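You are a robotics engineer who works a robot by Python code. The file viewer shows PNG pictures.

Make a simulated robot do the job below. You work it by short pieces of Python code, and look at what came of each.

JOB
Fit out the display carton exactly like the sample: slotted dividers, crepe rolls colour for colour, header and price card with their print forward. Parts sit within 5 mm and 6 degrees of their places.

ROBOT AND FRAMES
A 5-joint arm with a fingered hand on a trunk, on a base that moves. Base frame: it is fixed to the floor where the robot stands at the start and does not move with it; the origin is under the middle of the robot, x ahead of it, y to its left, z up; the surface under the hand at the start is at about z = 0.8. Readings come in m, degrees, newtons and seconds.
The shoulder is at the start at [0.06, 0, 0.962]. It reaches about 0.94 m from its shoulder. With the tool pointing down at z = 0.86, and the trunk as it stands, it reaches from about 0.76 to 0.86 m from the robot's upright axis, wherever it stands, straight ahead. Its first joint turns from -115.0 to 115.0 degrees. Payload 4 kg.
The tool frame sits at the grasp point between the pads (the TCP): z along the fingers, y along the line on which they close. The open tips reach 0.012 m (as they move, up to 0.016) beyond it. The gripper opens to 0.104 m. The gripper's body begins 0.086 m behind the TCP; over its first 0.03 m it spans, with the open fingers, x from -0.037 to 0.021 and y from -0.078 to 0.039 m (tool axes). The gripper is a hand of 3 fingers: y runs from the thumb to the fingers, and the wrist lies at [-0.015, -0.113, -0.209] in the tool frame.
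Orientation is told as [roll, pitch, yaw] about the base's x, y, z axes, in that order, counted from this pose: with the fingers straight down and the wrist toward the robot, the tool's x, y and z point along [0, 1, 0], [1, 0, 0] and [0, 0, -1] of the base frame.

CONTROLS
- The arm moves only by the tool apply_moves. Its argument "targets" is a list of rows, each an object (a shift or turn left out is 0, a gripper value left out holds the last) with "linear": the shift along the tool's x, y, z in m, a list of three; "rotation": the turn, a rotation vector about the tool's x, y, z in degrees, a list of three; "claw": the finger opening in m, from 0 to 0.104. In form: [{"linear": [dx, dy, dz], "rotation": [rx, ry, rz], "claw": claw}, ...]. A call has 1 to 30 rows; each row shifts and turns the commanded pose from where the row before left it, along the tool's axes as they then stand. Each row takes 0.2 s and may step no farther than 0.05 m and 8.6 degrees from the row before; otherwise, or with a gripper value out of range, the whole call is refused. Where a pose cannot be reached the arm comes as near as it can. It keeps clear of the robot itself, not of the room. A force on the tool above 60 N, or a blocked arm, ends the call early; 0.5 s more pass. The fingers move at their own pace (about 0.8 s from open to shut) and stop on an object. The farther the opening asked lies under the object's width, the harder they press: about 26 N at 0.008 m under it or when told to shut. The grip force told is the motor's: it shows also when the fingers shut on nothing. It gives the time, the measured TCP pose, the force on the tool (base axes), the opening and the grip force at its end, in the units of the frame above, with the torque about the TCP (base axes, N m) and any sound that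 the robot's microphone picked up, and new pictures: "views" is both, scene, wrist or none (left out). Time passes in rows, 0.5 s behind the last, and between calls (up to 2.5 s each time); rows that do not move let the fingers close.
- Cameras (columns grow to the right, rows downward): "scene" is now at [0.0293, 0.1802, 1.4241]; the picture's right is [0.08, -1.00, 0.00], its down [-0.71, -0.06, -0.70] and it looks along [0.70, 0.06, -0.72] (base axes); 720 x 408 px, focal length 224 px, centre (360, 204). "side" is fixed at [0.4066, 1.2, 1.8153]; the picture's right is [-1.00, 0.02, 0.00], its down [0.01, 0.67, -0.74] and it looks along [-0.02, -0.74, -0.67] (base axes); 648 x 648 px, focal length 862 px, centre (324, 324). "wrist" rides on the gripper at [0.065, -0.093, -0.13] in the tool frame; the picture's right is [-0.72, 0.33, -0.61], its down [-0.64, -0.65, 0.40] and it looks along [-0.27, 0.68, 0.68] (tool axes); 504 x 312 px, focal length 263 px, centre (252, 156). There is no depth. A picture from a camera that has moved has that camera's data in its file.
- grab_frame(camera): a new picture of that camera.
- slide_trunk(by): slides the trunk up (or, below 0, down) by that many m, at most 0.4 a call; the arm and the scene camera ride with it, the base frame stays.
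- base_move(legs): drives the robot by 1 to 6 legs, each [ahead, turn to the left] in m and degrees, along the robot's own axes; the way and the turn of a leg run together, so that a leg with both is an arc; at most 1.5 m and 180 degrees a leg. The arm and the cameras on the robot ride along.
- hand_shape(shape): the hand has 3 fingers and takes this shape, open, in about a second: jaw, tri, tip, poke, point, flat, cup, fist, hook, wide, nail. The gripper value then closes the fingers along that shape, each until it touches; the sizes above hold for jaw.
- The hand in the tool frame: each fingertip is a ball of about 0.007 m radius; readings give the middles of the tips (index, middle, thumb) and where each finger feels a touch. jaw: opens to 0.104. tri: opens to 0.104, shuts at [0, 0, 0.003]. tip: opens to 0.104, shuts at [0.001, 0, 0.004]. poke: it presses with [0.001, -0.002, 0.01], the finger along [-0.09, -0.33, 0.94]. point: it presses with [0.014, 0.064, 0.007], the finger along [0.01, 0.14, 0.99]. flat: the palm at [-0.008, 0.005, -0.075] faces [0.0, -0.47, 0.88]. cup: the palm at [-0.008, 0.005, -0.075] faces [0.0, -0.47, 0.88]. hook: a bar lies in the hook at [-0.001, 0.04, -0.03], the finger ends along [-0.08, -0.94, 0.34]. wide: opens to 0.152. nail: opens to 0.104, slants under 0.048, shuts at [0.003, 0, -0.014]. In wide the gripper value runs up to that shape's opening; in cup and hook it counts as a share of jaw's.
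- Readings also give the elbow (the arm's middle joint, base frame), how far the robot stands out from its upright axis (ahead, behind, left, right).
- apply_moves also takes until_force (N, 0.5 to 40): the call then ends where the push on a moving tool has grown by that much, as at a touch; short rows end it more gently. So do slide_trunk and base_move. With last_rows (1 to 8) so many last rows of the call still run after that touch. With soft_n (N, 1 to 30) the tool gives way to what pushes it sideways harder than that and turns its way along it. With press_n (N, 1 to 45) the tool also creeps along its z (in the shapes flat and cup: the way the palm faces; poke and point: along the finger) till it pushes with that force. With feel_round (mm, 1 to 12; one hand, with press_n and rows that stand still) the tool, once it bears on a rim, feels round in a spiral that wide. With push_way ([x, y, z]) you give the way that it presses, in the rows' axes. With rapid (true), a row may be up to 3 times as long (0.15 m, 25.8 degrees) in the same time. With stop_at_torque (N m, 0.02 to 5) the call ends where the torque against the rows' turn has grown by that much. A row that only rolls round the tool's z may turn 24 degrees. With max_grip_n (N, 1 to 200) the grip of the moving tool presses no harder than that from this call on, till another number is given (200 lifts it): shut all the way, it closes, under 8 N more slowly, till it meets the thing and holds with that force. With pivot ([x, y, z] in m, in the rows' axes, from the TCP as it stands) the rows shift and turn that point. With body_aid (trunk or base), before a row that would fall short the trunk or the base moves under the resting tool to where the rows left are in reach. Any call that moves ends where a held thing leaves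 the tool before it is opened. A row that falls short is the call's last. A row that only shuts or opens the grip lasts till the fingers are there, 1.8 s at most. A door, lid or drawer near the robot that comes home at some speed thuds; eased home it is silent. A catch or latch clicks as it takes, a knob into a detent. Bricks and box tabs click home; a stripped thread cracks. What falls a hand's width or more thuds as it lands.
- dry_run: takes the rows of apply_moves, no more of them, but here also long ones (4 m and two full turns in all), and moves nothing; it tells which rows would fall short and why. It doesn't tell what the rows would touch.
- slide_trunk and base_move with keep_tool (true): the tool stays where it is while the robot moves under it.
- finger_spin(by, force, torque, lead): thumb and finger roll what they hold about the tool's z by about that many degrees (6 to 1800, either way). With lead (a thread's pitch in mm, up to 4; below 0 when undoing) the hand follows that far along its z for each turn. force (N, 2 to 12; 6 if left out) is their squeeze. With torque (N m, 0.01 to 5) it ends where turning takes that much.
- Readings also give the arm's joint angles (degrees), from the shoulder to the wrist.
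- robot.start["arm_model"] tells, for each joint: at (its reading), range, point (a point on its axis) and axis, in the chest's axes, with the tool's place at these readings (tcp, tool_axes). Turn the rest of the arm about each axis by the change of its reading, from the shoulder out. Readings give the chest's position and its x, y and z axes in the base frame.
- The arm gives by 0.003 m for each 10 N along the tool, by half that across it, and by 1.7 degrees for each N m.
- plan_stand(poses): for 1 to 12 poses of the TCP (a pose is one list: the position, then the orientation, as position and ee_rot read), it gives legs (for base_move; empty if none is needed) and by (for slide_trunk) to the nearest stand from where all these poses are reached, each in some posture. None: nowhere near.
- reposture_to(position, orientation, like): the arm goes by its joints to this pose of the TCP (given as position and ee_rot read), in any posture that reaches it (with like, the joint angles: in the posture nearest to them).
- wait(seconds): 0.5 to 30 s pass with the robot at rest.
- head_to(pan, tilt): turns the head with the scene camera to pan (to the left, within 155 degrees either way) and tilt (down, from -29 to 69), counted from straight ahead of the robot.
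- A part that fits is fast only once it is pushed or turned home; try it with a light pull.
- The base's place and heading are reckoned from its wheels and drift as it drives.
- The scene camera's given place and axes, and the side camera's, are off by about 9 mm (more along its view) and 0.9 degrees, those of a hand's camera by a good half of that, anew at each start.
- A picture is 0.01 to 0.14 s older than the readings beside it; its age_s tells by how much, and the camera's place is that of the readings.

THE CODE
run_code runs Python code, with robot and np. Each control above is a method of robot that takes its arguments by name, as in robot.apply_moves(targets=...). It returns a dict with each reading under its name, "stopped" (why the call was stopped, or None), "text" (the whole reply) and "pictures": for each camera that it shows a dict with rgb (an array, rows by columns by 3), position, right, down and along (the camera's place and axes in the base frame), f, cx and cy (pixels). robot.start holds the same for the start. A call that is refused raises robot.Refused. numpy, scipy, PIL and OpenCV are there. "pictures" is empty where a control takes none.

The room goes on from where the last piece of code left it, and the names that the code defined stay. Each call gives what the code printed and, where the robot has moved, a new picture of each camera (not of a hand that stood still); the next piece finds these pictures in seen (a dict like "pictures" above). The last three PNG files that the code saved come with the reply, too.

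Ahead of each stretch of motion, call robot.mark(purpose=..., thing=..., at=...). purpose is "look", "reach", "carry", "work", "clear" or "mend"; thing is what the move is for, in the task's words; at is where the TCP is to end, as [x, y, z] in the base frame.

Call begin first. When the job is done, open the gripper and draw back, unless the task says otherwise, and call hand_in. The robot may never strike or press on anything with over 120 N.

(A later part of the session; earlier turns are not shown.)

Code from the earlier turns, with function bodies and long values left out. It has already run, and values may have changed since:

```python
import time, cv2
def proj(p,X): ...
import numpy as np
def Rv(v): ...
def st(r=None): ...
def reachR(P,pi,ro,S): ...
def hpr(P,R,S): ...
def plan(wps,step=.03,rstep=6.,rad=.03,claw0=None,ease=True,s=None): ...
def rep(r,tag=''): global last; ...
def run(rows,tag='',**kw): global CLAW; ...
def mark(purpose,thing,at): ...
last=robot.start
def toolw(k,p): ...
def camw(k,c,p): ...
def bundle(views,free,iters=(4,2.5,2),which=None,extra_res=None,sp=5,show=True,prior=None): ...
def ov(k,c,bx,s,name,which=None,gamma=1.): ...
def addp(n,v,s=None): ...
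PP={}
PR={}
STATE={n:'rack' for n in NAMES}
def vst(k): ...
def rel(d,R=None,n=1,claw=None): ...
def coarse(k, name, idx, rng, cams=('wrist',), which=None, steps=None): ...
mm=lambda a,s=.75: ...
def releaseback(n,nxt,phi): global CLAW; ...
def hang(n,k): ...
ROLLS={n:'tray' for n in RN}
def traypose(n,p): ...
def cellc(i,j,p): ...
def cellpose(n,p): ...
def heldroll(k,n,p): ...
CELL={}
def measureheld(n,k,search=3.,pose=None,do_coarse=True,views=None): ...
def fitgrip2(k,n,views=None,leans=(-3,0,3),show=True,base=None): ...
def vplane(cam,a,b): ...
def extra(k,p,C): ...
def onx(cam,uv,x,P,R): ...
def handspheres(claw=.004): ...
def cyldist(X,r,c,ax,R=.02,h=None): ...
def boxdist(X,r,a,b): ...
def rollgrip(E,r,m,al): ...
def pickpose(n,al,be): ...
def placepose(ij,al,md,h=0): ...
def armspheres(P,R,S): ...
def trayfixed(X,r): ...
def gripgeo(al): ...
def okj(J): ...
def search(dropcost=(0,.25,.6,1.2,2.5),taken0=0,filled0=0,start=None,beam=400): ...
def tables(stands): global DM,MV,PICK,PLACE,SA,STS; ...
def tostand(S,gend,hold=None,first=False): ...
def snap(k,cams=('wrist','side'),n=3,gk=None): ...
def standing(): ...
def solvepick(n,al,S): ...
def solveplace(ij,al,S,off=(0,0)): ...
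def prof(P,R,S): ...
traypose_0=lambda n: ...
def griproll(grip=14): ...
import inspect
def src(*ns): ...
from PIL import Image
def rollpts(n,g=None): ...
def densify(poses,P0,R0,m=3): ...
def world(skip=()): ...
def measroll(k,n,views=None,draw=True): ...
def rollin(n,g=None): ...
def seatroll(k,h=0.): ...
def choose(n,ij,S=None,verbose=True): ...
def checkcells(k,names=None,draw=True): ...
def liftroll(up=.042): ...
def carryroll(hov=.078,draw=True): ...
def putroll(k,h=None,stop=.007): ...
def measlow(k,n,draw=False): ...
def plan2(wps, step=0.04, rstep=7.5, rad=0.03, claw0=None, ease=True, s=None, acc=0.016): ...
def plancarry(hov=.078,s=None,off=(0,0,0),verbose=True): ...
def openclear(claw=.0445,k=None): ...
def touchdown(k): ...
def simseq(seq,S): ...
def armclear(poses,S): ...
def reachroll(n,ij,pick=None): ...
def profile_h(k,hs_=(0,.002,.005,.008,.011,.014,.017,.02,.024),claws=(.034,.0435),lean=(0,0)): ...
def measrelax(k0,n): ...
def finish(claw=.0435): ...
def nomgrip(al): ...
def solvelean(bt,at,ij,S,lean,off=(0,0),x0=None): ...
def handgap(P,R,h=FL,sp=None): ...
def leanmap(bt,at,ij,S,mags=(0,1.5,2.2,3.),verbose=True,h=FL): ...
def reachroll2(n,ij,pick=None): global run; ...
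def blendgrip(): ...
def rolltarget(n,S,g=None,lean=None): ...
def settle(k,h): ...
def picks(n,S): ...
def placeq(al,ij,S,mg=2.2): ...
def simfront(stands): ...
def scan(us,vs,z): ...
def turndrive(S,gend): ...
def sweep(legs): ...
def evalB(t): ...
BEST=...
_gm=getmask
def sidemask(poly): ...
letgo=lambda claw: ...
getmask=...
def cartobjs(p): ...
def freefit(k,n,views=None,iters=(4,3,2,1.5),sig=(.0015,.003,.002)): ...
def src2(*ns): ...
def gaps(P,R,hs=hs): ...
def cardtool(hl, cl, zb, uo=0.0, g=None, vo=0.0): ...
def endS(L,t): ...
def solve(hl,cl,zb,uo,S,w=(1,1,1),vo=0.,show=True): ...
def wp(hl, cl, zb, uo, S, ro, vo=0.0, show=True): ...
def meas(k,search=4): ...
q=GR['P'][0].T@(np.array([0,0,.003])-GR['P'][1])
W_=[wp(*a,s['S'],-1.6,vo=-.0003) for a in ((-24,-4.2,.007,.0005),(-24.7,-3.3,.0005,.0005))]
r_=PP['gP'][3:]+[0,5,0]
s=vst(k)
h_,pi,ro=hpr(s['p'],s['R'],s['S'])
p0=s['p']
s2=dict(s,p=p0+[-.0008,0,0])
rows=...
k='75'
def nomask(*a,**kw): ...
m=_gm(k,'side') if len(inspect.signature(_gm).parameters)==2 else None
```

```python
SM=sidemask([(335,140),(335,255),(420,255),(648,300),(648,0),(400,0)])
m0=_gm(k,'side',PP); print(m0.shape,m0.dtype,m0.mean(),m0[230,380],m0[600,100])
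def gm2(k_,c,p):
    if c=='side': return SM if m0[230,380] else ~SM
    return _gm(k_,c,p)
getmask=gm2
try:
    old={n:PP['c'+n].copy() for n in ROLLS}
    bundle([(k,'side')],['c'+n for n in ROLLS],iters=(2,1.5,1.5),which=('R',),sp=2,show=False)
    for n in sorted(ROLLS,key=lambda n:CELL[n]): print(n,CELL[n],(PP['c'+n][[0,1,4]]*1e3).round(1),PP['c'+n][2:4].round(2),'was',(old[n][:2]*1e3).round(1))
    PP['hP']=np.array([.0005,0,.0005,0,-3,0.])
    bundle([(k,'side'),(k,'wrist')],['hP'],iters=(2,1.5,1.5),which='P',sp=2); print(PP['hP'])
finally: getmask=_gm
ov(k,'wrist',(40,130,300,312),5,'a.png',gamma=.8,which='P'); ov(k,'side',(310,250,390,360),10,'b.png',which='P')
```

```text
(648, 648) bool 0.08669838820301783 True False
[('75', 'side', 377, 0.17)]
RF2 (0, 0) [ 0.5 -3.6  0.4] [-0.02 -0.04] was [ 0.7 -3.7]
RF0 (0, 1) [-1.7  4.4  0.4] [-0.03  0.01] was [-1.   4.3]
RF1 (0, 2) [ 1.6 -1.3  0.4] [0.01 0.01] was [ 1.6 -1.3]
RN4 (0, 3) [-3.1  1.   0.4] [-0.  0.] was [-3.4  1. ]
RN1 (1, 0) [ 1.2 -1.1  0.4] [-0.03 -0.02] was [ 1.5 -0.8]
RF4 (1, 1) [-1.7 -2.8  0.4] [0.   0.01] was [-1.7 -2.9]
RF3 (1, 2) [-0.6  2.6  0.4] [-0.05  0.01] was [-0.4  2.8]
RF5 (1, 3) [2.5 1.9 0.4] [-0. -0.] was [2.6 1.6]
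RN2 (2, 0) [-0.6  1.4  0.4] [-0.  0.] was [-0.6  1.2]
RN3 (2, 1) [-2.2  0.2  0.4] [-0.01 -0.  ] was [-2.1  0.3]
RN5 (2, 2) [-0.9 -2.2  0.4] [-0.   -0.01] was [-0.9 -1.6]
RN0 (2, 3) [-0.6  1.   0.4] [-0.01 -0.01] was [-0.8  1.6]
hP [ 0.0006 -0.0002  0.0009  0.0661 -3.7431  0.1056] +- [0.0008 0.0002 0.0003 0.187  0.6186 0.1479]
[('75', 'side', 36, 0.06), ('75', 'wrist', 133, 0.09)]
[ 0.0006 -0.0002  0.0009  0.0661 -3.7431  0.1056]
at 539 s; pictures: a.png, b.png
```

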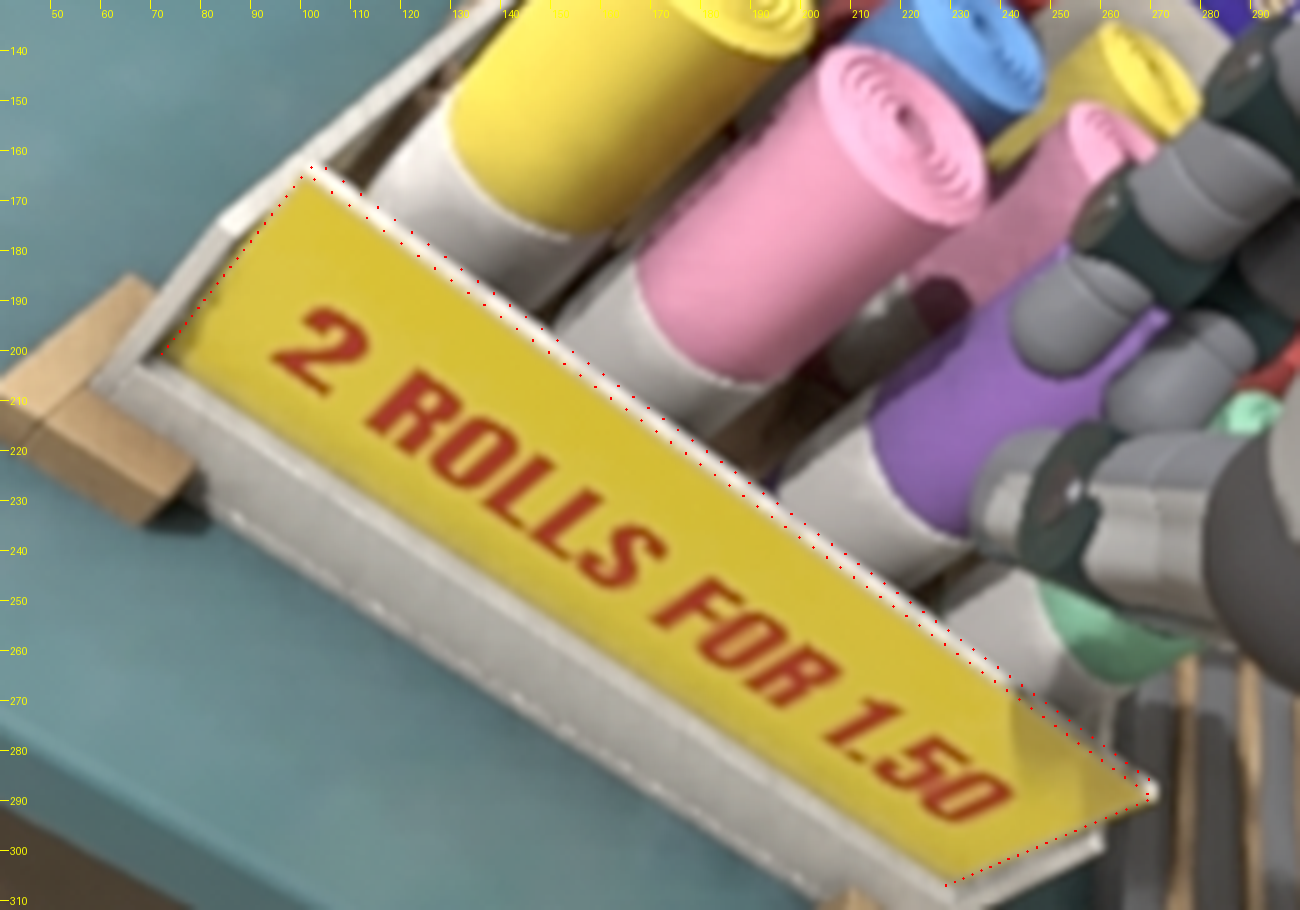

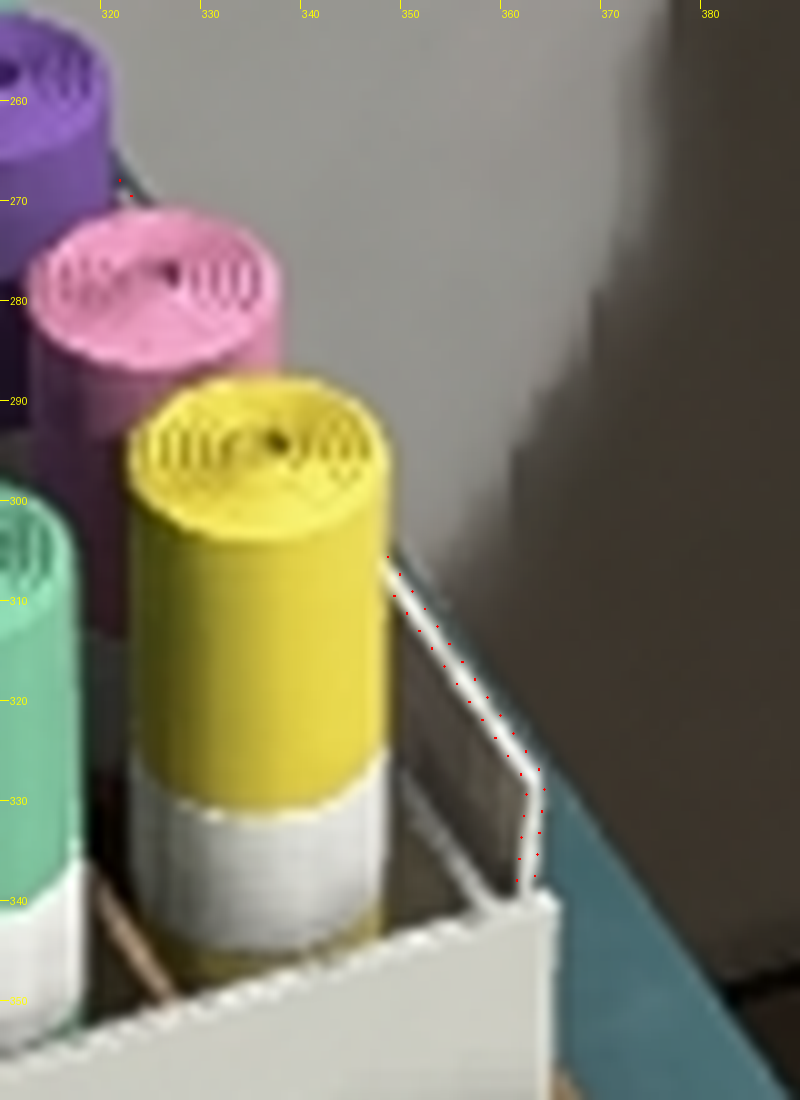

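```python
c0=cellpose('RF0',PP)[0]; c1=cellpose('RF1',PP)[0]; print(c0,c1)
TIP=np.array([.014,.063,0.])
gv=(c0[1]+c1[1])/2
s=vst(k)
def tipwp(T,pi,S,tip=None,ro=0.):
    tip=TIP if tip is None else tip; P=np.array(T,float)-[.063,.014,0]
    for i in range(4): P=np.array(T)-reachR(P,pi,ro,S)@tip
    return [*P,pi,ro,None]
w_=tipwp([c0[0],gv,.968],-4,s['S']); print(w_)
mark('reach','pink crepe roll in the front row',w_[:3])
r=rep(robot.hand_shape(shape='point'),'point'); print(r['fingertips'],r.get('opening'))
k='76'; snap(k); PP['e76']=PP['e75'].copy()
ov(k,'wrist',(0,0,504,312),3,'a.png',gamma=.8,which='P'); ov(k,'side',(270,150,430,330),6,'b.png',which='P')
```

```text
[ 0.4118 -0.0252  0.8782] [ 0.4149 -0.0838  0.8782]
[np.float64(0.34822587472546573), np.float64(-0.06464865578114833), np.float64(0.9636053421541201), -4, 0.0, None]
point t 540.1 p [ 0.327  -0.0458  0.9895] hpr [ -1.1 -18.8  -1.4] F [-0.   0.2  0.2] T [ 0.01 -0.   -0.01] w 0.0002 gf 0.1 | stop: None
[[0.0139, 0.0667, -0.0018], [-0.0103, -0.0082, -0.0543], [0.019, 0.0334, -0.027]] None
at 540 s; pictures: scene, wrist, side, a.png, b.png
```

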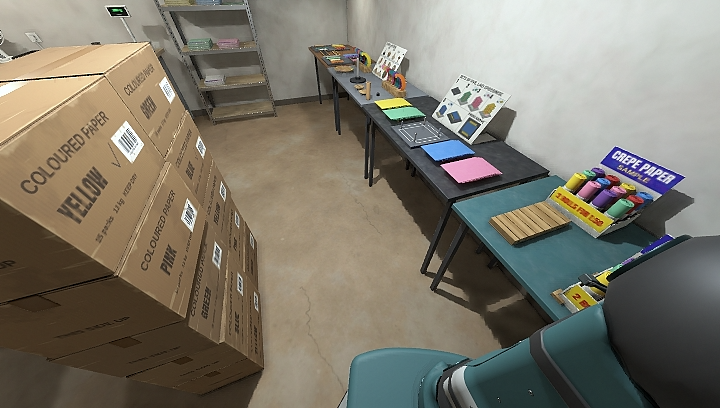

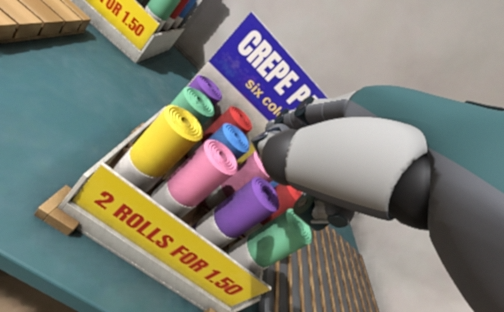

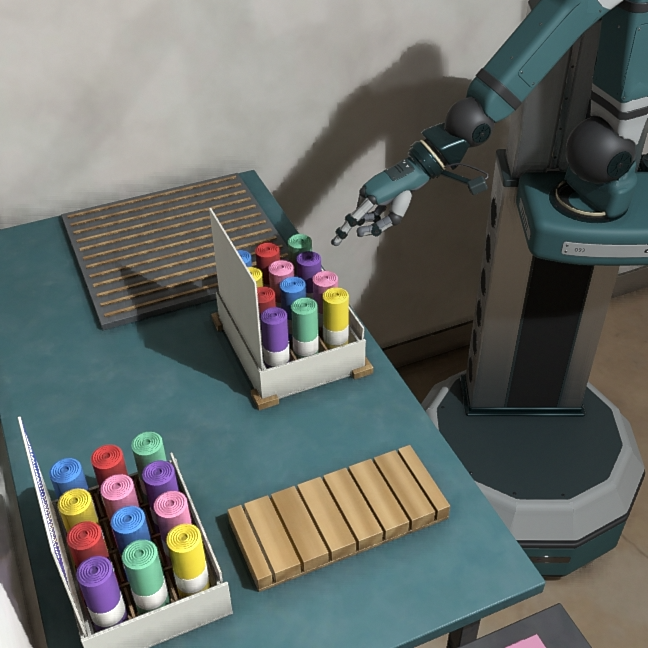

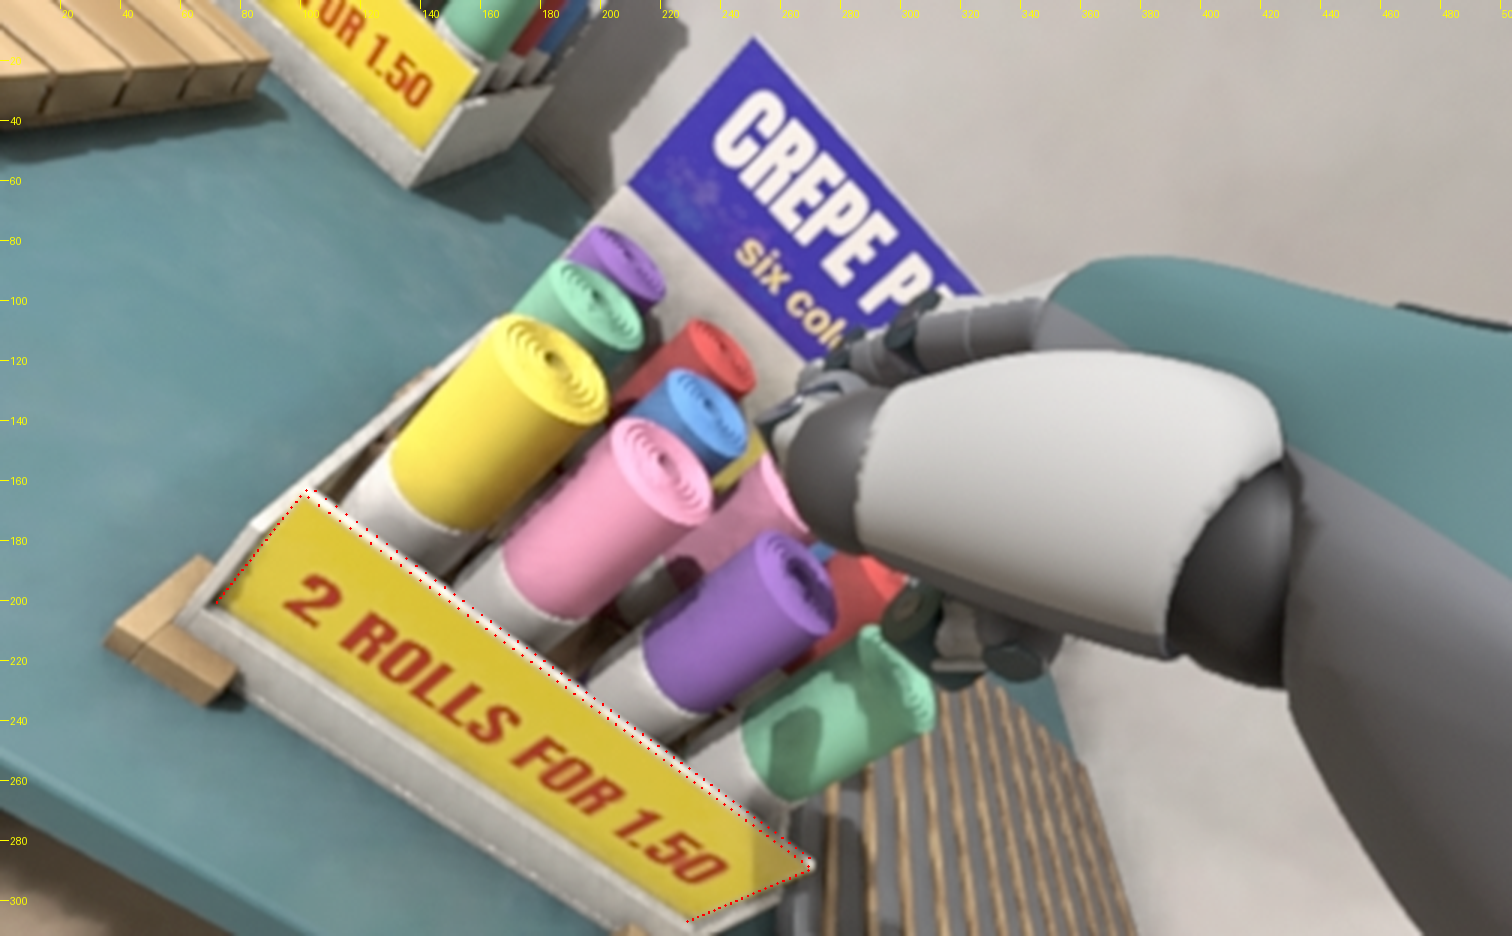

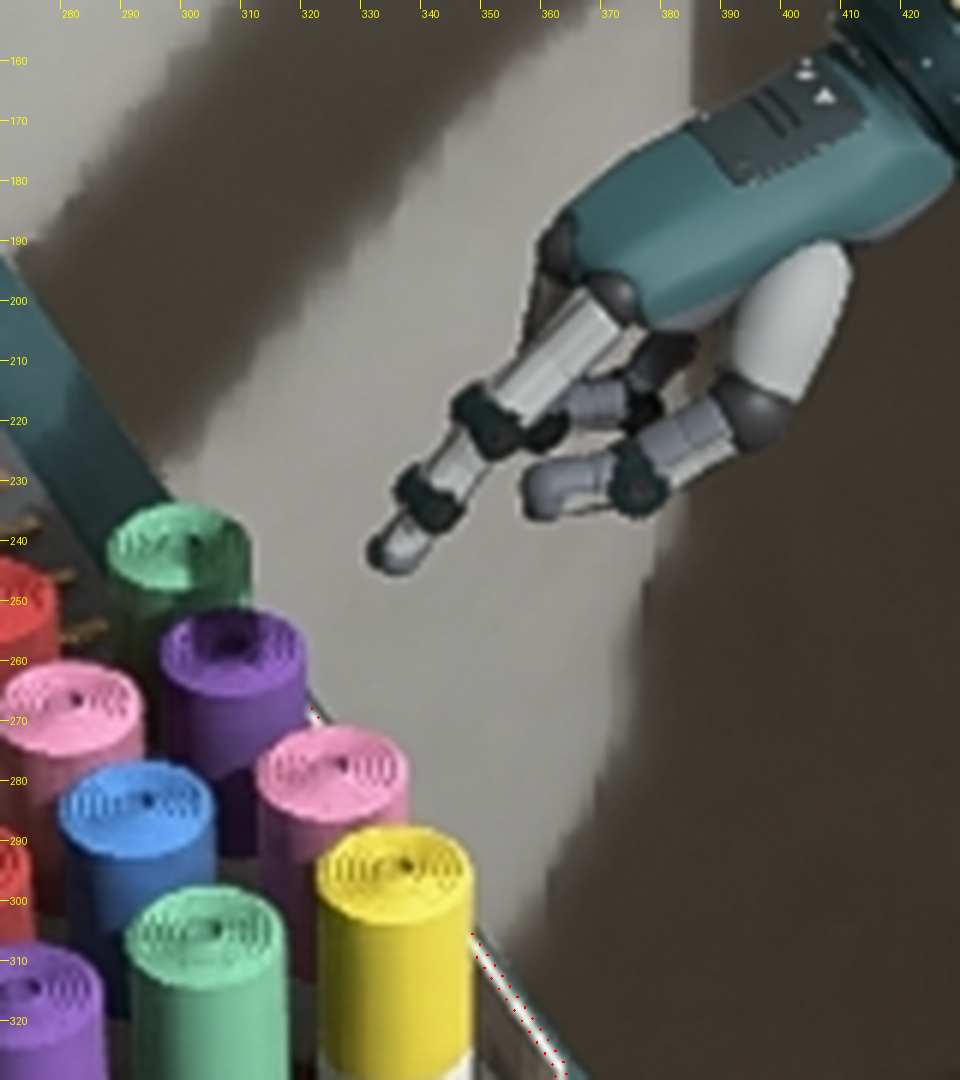

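```python
c_=camw('76','side',PP); print(type(c_), c_.keys() if isinstance(c_,dict) else [np.shape(x) for x in c_])
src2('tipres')
```

```text
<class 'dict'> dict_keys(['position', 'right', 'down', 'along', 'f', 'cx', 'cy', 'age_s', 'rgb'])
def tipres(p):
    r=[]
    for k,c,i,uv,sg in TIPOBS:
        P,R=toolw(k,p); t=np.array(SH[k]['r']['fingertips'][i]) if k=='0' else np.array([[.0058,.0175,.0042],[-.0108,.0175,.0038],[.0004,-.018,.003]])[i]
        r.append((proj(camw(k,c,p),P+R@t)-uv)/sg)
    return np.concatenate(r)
at 540 s; pictures: none, as the robot has not moved
```

```python
def noclaw(rows): return [{k_:v for k_,v in r_.items() if k_!='claw'} for r_ in rows]
def tipview(k,bx=(290,235,360,315),tip=None):
    P,R=toolw(k,PP); T=P+R@(TIP if tip is None else tip); c_=camw(k,'side',PP); uv=proj(c_,T); rad=c_['f']*.007/((T-c_['position'])@c_['along'])
    im=Image.fromarray(c_['rgb'].astype(np.uint8)).crop(bx); sc=12; im=np.array(im.resize((im.width*sc,im.height*sc),Image.LANCZOS))
    cv2.circle(im,(int((uv[0]-bx[0]+OFF)*sc),int((uv[1]-bx[1]+OFF)*sc)),int(rad*sc),(255,0,0),1)
    for n in ('RF0','RF1','RF2'):
        c,ax=cellpose(n,PP); top=c-ax*PP['hr']/2
        for a in np.arange(0,360,10):
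            x=proj(c_,top+.02*np.array([np.cos(np.radians(a)),np.sin(np.radians(a)),0])); cv2.circle(im,(int((x[0]-bx[0]+OFF)*sc),int((x[1]-bx[1]+OFF)*sc)),1,(255,0,0),-1)
    Image.fromarray(im).save('b.png'); print('tip',T,uv)
OFF=0.
TIP=np.array([.0139,.066,-.0015]); s=vst('76')
w_=tipwp([c0[0],gv,.968],-4,s['S']); w_[5]=0.
rows=noclaw(plan2([w_],step=.02,rstep=4,s=s,acc=.01)); print(len(rows),plan.bad,plan.J[-1],[round((P_+R_@TIP)[2],3) for P_,R_ in plan.poses])
run(rows,'over gap'); print(last['fingertips'])
k='77'; snap(k)
bundle([(k,'wrist'),(k,'side')],['e'+k],iters=(3,2),which=('C','B','R','H','P'),prior={'e'+k:(np.zeros(6),np.array([.0015]*3+[.1]*3))},show=False); print(PP['e'+k])
tipview(k); ov(k,'wrist',(0,0,504,312),3,'a.png',gamma=.8)
```

```text
5 False [ 68.9395   2.2053 130.8765   5.9182   0.       0.3568] [np.float64(1.005), np.float64(0.995), np.float64(0.984), np.float64(0.974), np.float64(0.968)]
over gap t 541.5 p [ 0.3479 -0.0648  0.9644] hpr [-3.4 -3.6  0.1] F [-0.6 -0.5  0.1] T [ 0.01 -0.01  0.01] w 0.0002 gf 0.0 | stop: None
    ["joints allow a turn about the tool's z of: [0.0, 0.0]"]
[[0.014, 0.0624, 0.0003], [-0.0097, -0.0068, -0.057], [0.0169, 0.0307, -0.0269]]
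[('77', 'wrist', 478, 0.27), ('77', 'side', 844, 0.15)]
[-0.0014  0.0001  0.0003 -0.1197 -0.2745 -0.0113]
tip [ 0.4132 -0.0546  0.9697] [317.1947 259.7864]
at 542 s; pictures: scene, wrist, side, b.png, a.png
```

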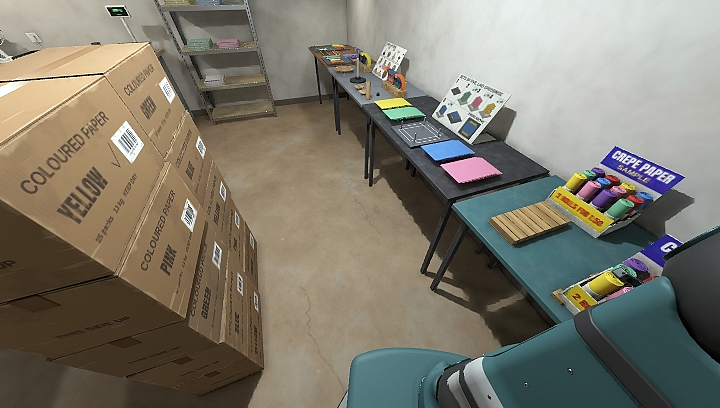

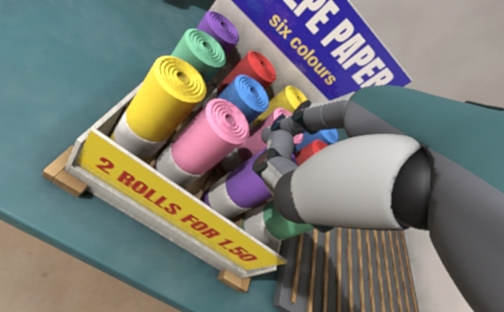

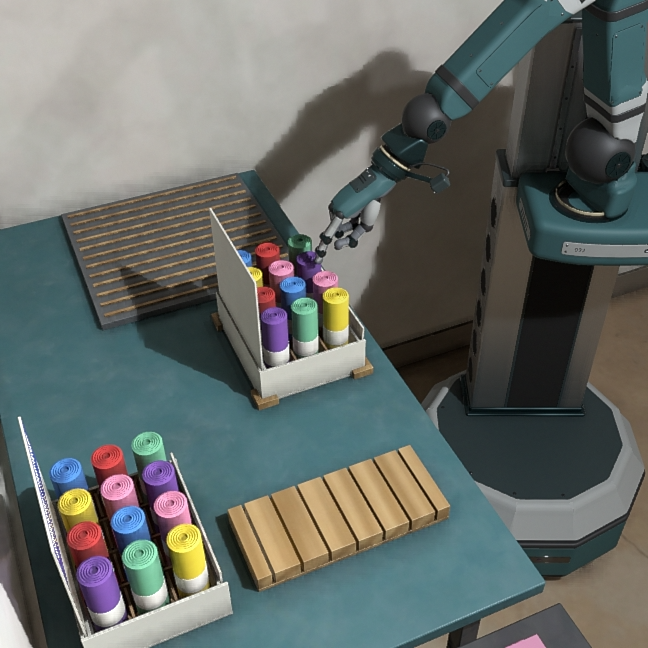

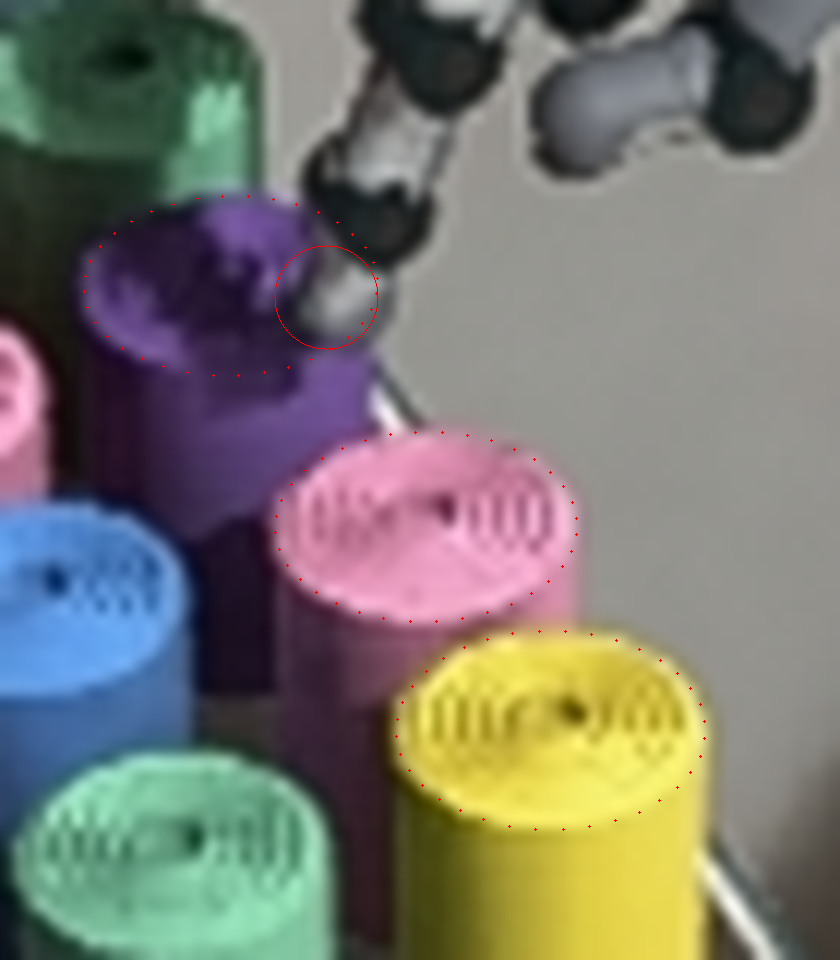

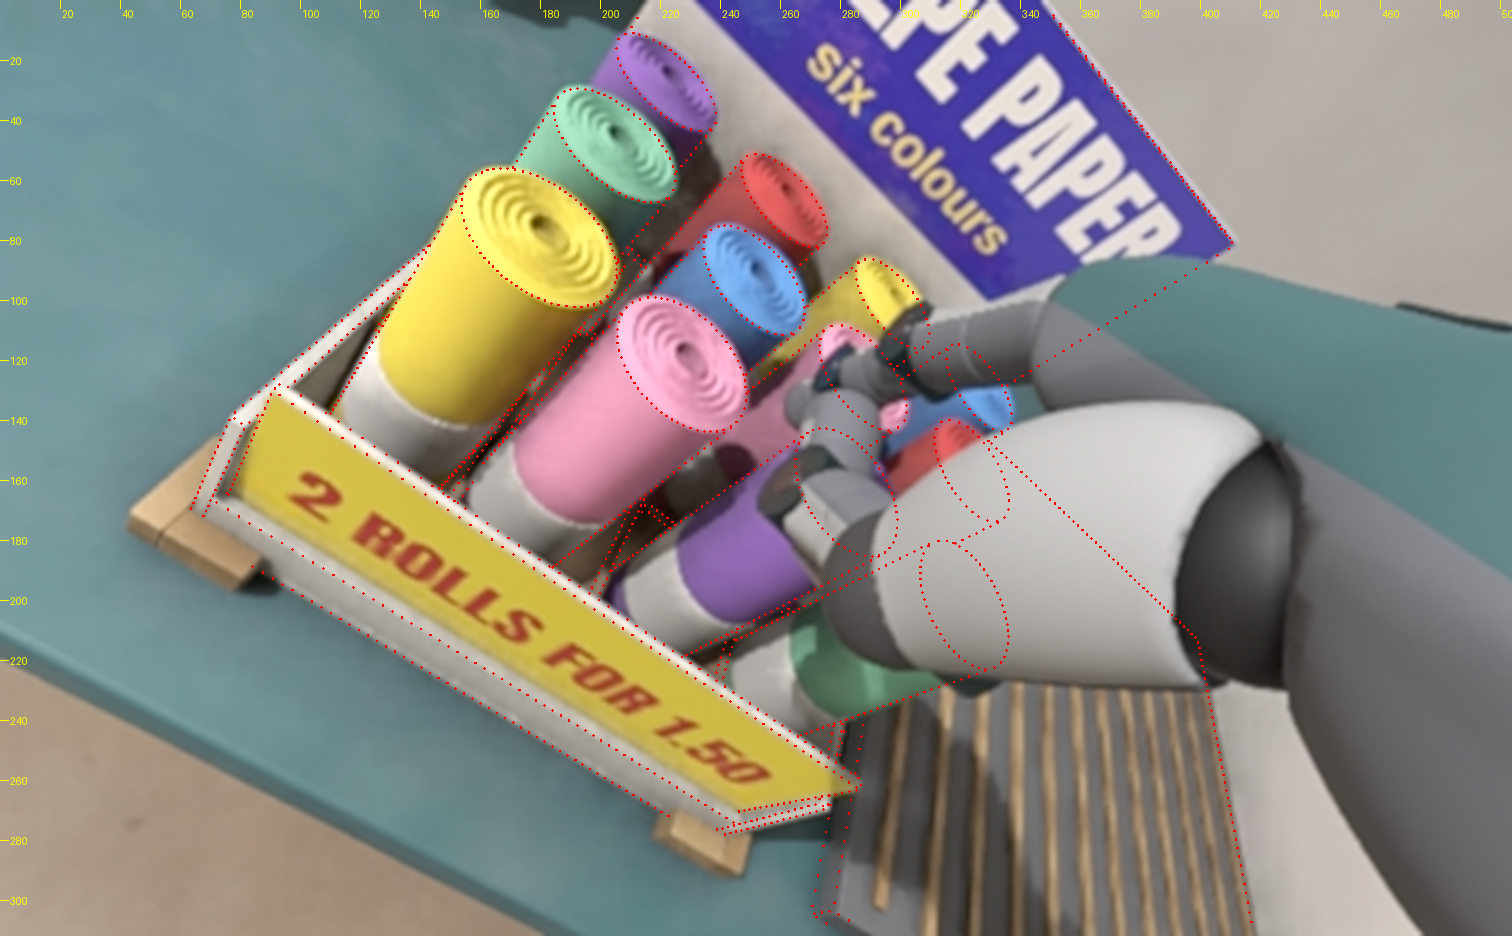

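```python
TIP=np.array([.014,.063,0.]); Pw,Rw=toolw(k,PP); T=Pw+Rw@TIP; print(T)
T1=np.array([c0[0]-.0003,gv+.0003,.947]); T2=np.array([c0[0]-.0003,c0[1]-.027+.0043,.947])
run(rel([*(T1-T)[:2],-.007],Rw,1)+rel([0,0,(T1-T)[2]+.007],Rw,3),'dip',until_force=2)
if not last['stopped']:
    mark('work','pink crepe roll in the front row',T2-Rw@TIP)
    run(rel(T2-T1,Rw,5),'ease roll',until_force=3)
k='78'; snap(k)
bundle([(k,'wrist'),(k,'side')],['e'+k],iters=(3,2),which=('C','B','H','P'),prior={'e'+k:(np.zeros(6),np.array([.0015]*3+[.1]*3))},show=False); print(PP['e'+k],last['fingertips'])
tipview(k); ov(k,'wrist',(100,40,320,220),6,'a.png',gamma=.8)
```

```text
[ 0.4103 -0.0543  0.968 ]
dip t 542.8 p [ 0.3494 -0.0645  0.9418] hpr [-3.4 -3.6  0.1] F [-0.2  0.1  0.3] T [-0.02  0.01  0.03] w 0.0002 gf 0.1 | stop: None
    ["joints allow a turn about the tool's z of: [0.0, 0.0]"]
ease roll t 544.5 p [ 0.348  -0.0593  0.9419] hpr [-2.9 -3.7  0.4] F [ 1.   0.  -0.9] T [ 0.01 -0.05 -0.01] w 0.0002 gf 0.1 | stop: None
    ["joints allow a turn about the tool's z of: [0.0, 0.0]"]
[('78', 'wrist', 249, 0.13), ('78', 'side', 604, 0.15)]
[-0.0009 -0.0001  0.0004 -0.0361 -0.1284 -0.0338] [[0.014, 0.0624, 0.0003], [-0.0097, -0.0068, -0.057], [0.0169, 0.0307, -0.0269]]
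tip [ 0.411  -0.0481  0.9463] [320.2402 273.1788]
at 544 s; pictures: scene, wrist, side, b.png, a.png
```

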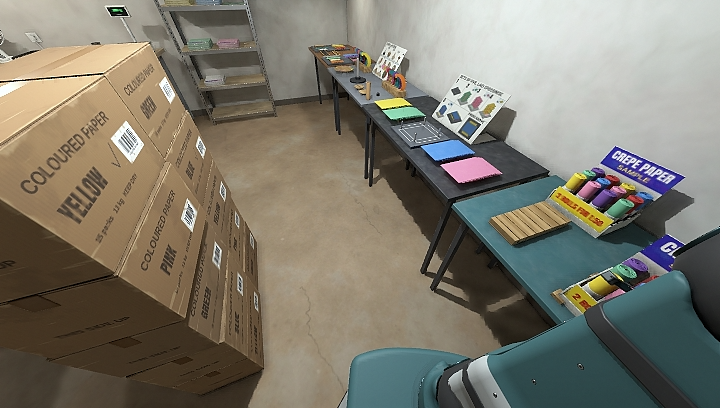

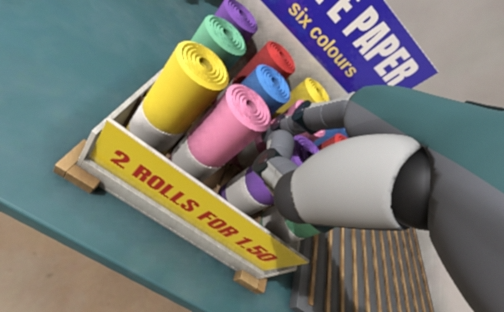

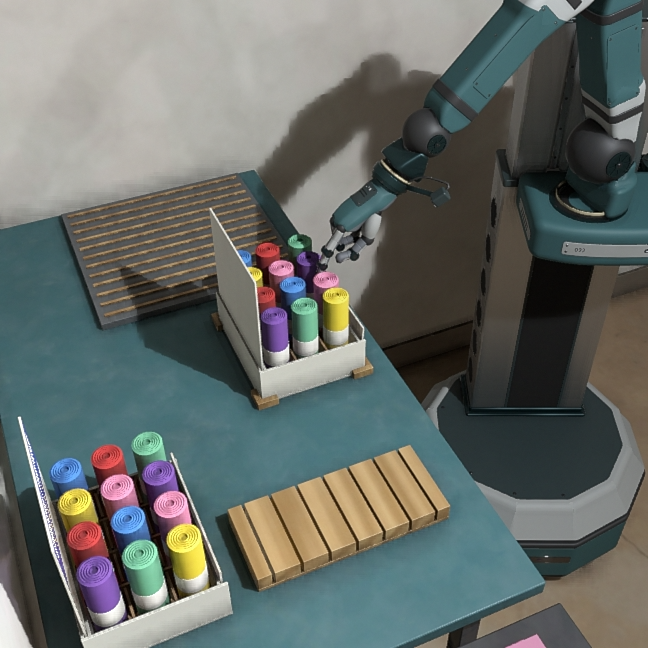

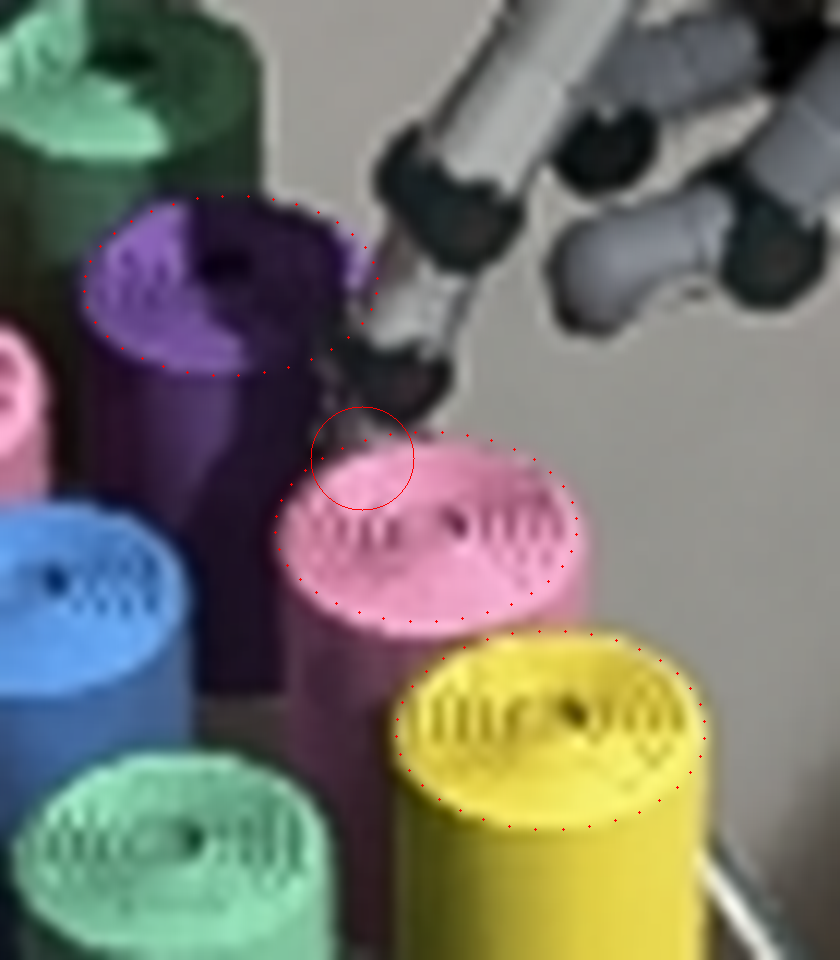

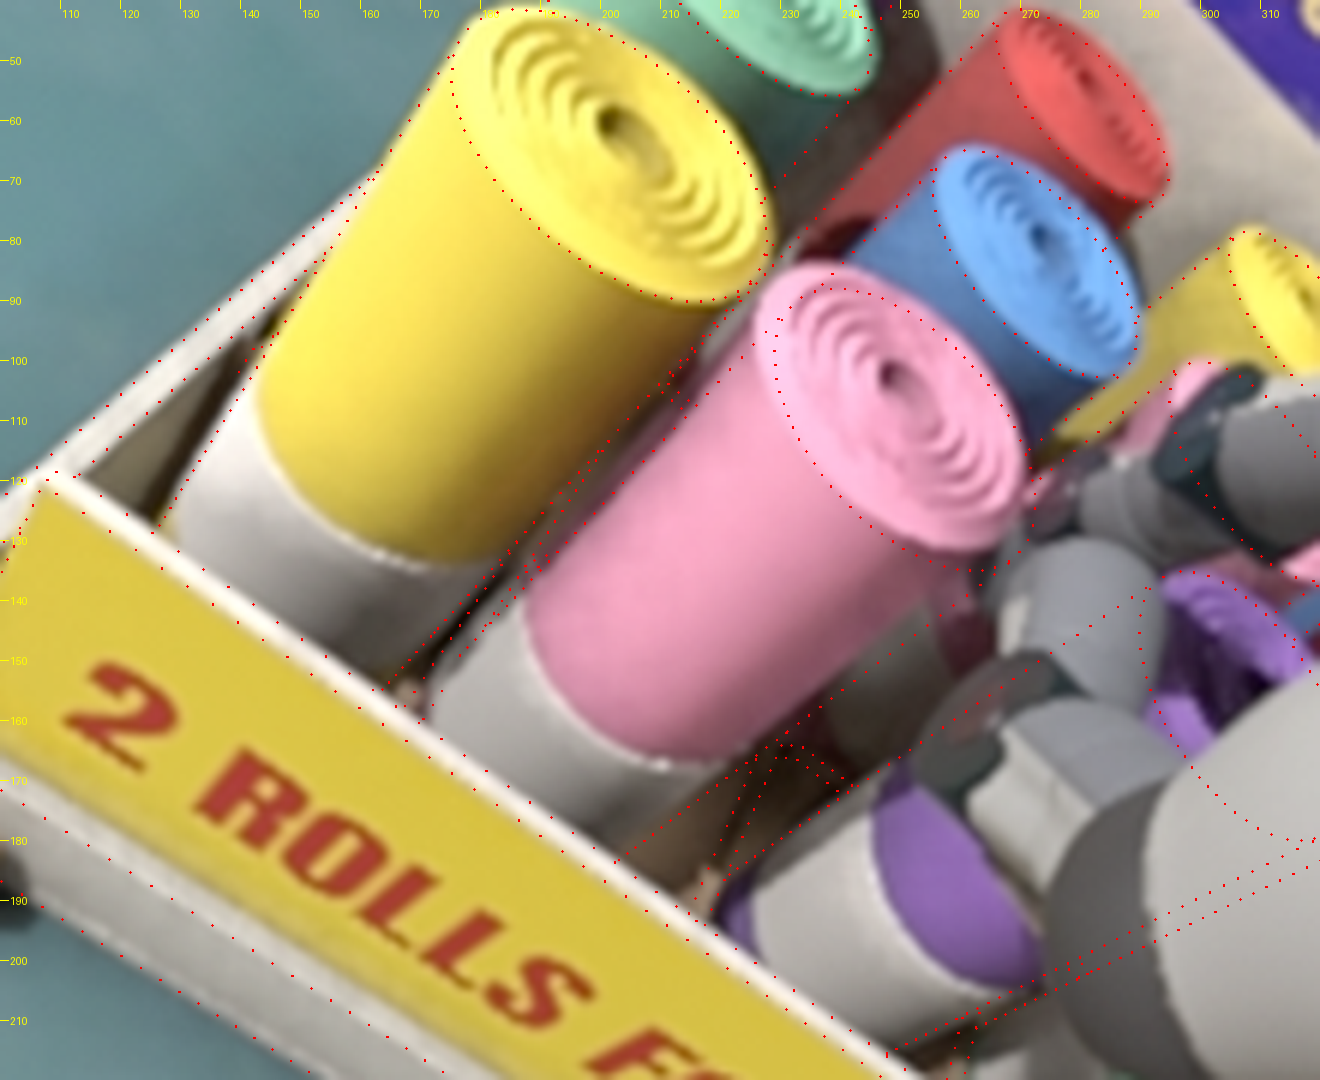

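```python
keep=PP['cRF0'].copy(); print(PR.get('cRF0'))
PP['cRF0']=keep+[0,.0006,-2.3,0,.0008]
bundle([(k,'wrist'),(k,'side')],['cRF0'],iters=(3,2,1.5),which=('RF0',),sp=2,prior={'cRF0':(PP['cRF0'].copy(),np.array([.005,.005,3,3,.001]))})
c,ax=cellpose('RF0',PP); cc=cellc(0,1,PP)
print('top',((c-ax*PP['hr']/2-cc)*1e3).round(1),'foot',((c+ax*PP['hr']/2-cc)*1e3).round(1),PP['cRF0'])
ov(k,'wrist',(100,40,320,220),6,'a.png',gamma=.8)
```

```text
(array([0.    , 0.    , 0.    , 0.    , 0.0004]), array([0.005 , 0.005 , 0.3   , 0.3   , 0.0003]))
cRF0 [-0.0001  0.0035 -3.1117 -0.7731  0.0014] +- [0.0008 0.0002 0.1929 0.4302 0.0003]
[('78', 'wrist', 65, 0.27), ('78', 'side', 20, 0.21)]
top [ -1.1   7.5 148.5] foot [ 0.9 -0.5  1.5] [-0.0001  0.0035 -3.1117 -0.7731  0.0014]
at 544 s; pictures: a.png
```

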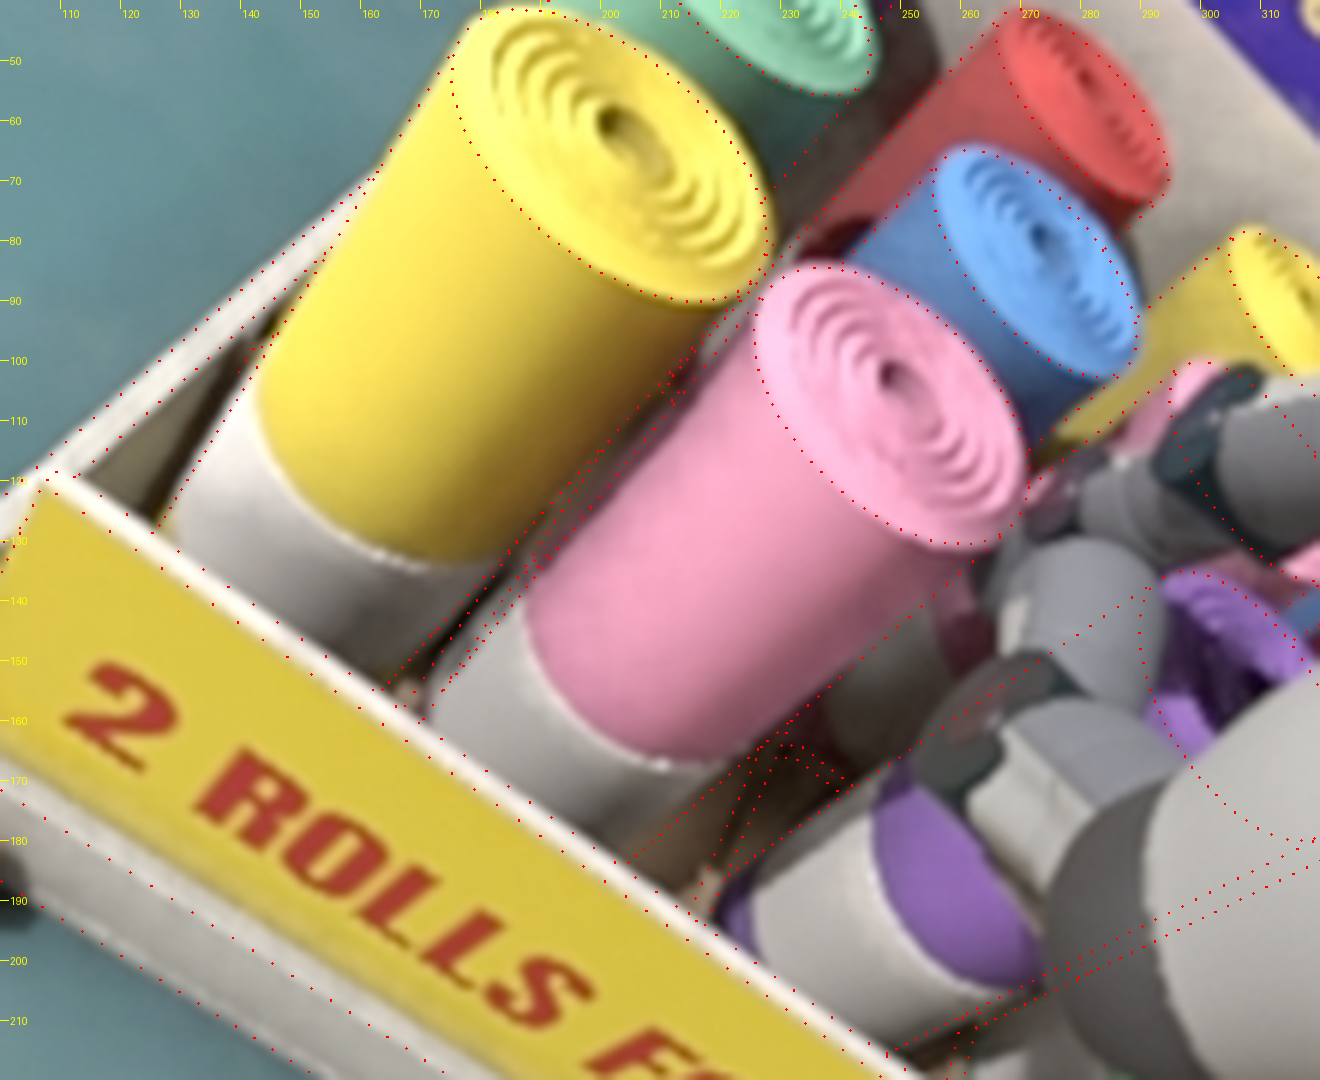

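```python
s=vst(k); T=s['p']+s['R']@TIP; h_,pi,ro=hpr(s['p'],s['R'],s['S'])
Tb=np.array([T[0]-.001,-.0551,.947])
mark('clear','pink crepe roll in the front row',Tb+[-.03,0,0]-s['R']@TIP)
run(rel(Tb-T,s['R'],5)+rel([-.004,0,0],s['R'],1)+rel([-.007,0,0],s['R'],1),'let stand')
s=st(); k='79'; snap(k); PP['e79']=PP['e78'].copy(); s=vst(k)
W_=[tipwp([.361,-.0555,.94],-2,s['S']),tipwp([.362,-.0555,.8875],0,s['S'])]
for w_ in W_: w_[5]=0.
rows=noclaw(plan2(W_,step=.02,rstep=4,s=s,acc=.008,rad=.025)); print(len(rows),plan.bad,plan.J[-1],[(P_+R_@TIP)[[0,2]].round(3) for P_,R_ in plan.poses])
mark('reach','price card',W_[-1][:3])
run(rows,'before card')
k='80'; snap(k)
bundle([(k,'wrist'),(k,'side')],['e'+k],iters=(3,2),which=('C','B','H','P'),prior={'e'+k:(np.zeros(6),np.array([.0015]*3+[.1]*3))},show=False); print(PP['e'+k],last['fingertips'])
PP['cRF0']=np.array([-.001,.001,0,0,.0004])
SM=sidemask([(345,140),(340,250),(352,300),(420,330),(648,330),(648,0),(400,0)]); getmask=gm2
try:
    coarse(k,'cRF0',(0,1),(mm(4),mm(4)),cams=('side',),which=('RF0',))
    bundle([(k,'side')],['cRF0','cRF1','cRF2'],iters=(2,1.5,1.5),which=('R',),sp=2,show=False)
finally: getmask=_gm
for n in ('RF0','RF1','RF2'): print(n,(PP['c'+n][[0,1,4]]*1e3).round(1),PP['c'+n][2:4].round(2))
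tipview(k,bx=(300,255,380,345)); ov(k,'wrist',(0,0,504,312),3,'a.png',gamma=.8)
```

```text
let stand t 546.3 p [ 0.3365 -0.0643  0.9424] hpr [-3.5 -3.8  0. ] F [ 0.1 -0.2  0.3] T [0.02 0.02 0.03] w 0.0002 gf 0.0 | stop: None
    ["joints allow a turn about the tool's z of: [0.0, 0.0]"]
7 False [ 69.3053   6.6229 140.1066  -3.7295  -0.       0.3074] [array([0.391, 0.945]), array([0.377, 0.943]), array([0.368, 0.937]), array([0.362, 0.926]), array([0.362, 0.908]), array([0.362, 0.895]), array([0.362, 0.888])]
before card t 548.1 p [ 0.299  -0.0634  0.8877] hpr [-3.5  0.   0.1] F [-0.8 -0.2 -0.4] T [ 0.03 -0.01 -0.01] w 0.0002 gf 0.0 | stop: None
    ["joints allow a turn about the tool's z of: [0.0, 0.0]"]
[('80', 'wrist', 161, 0.1), ('80', 'side', 606, 0.15)]
[-0.0016 -0.001  -0.0002  0.0171  0.0436  0.0084] [[0.014, 0.0624, 0.0003], [-0.0097, -0.0068, -0.057], [0.0169, 0.0307, -0.0269]]
coarse cRF0 [-0.0003  0.0035] best 174 next 151 median 123
[('80', 'side', 380, 0.18)]
RF0 [-1.7  4.6  0.4] [-0.03  0.01]
RF1 [ 1.6 -1.3  0.4] [0.01 0.  ]
RF2 [ 0.4 -3.7  0.4] [-0.01 -0.02]
tip [ 0.3611 -0.0554  0.8878] [346.0745 290.2943]
at 548 s; pictures: scene, wrist, side, b.png, a.png
```

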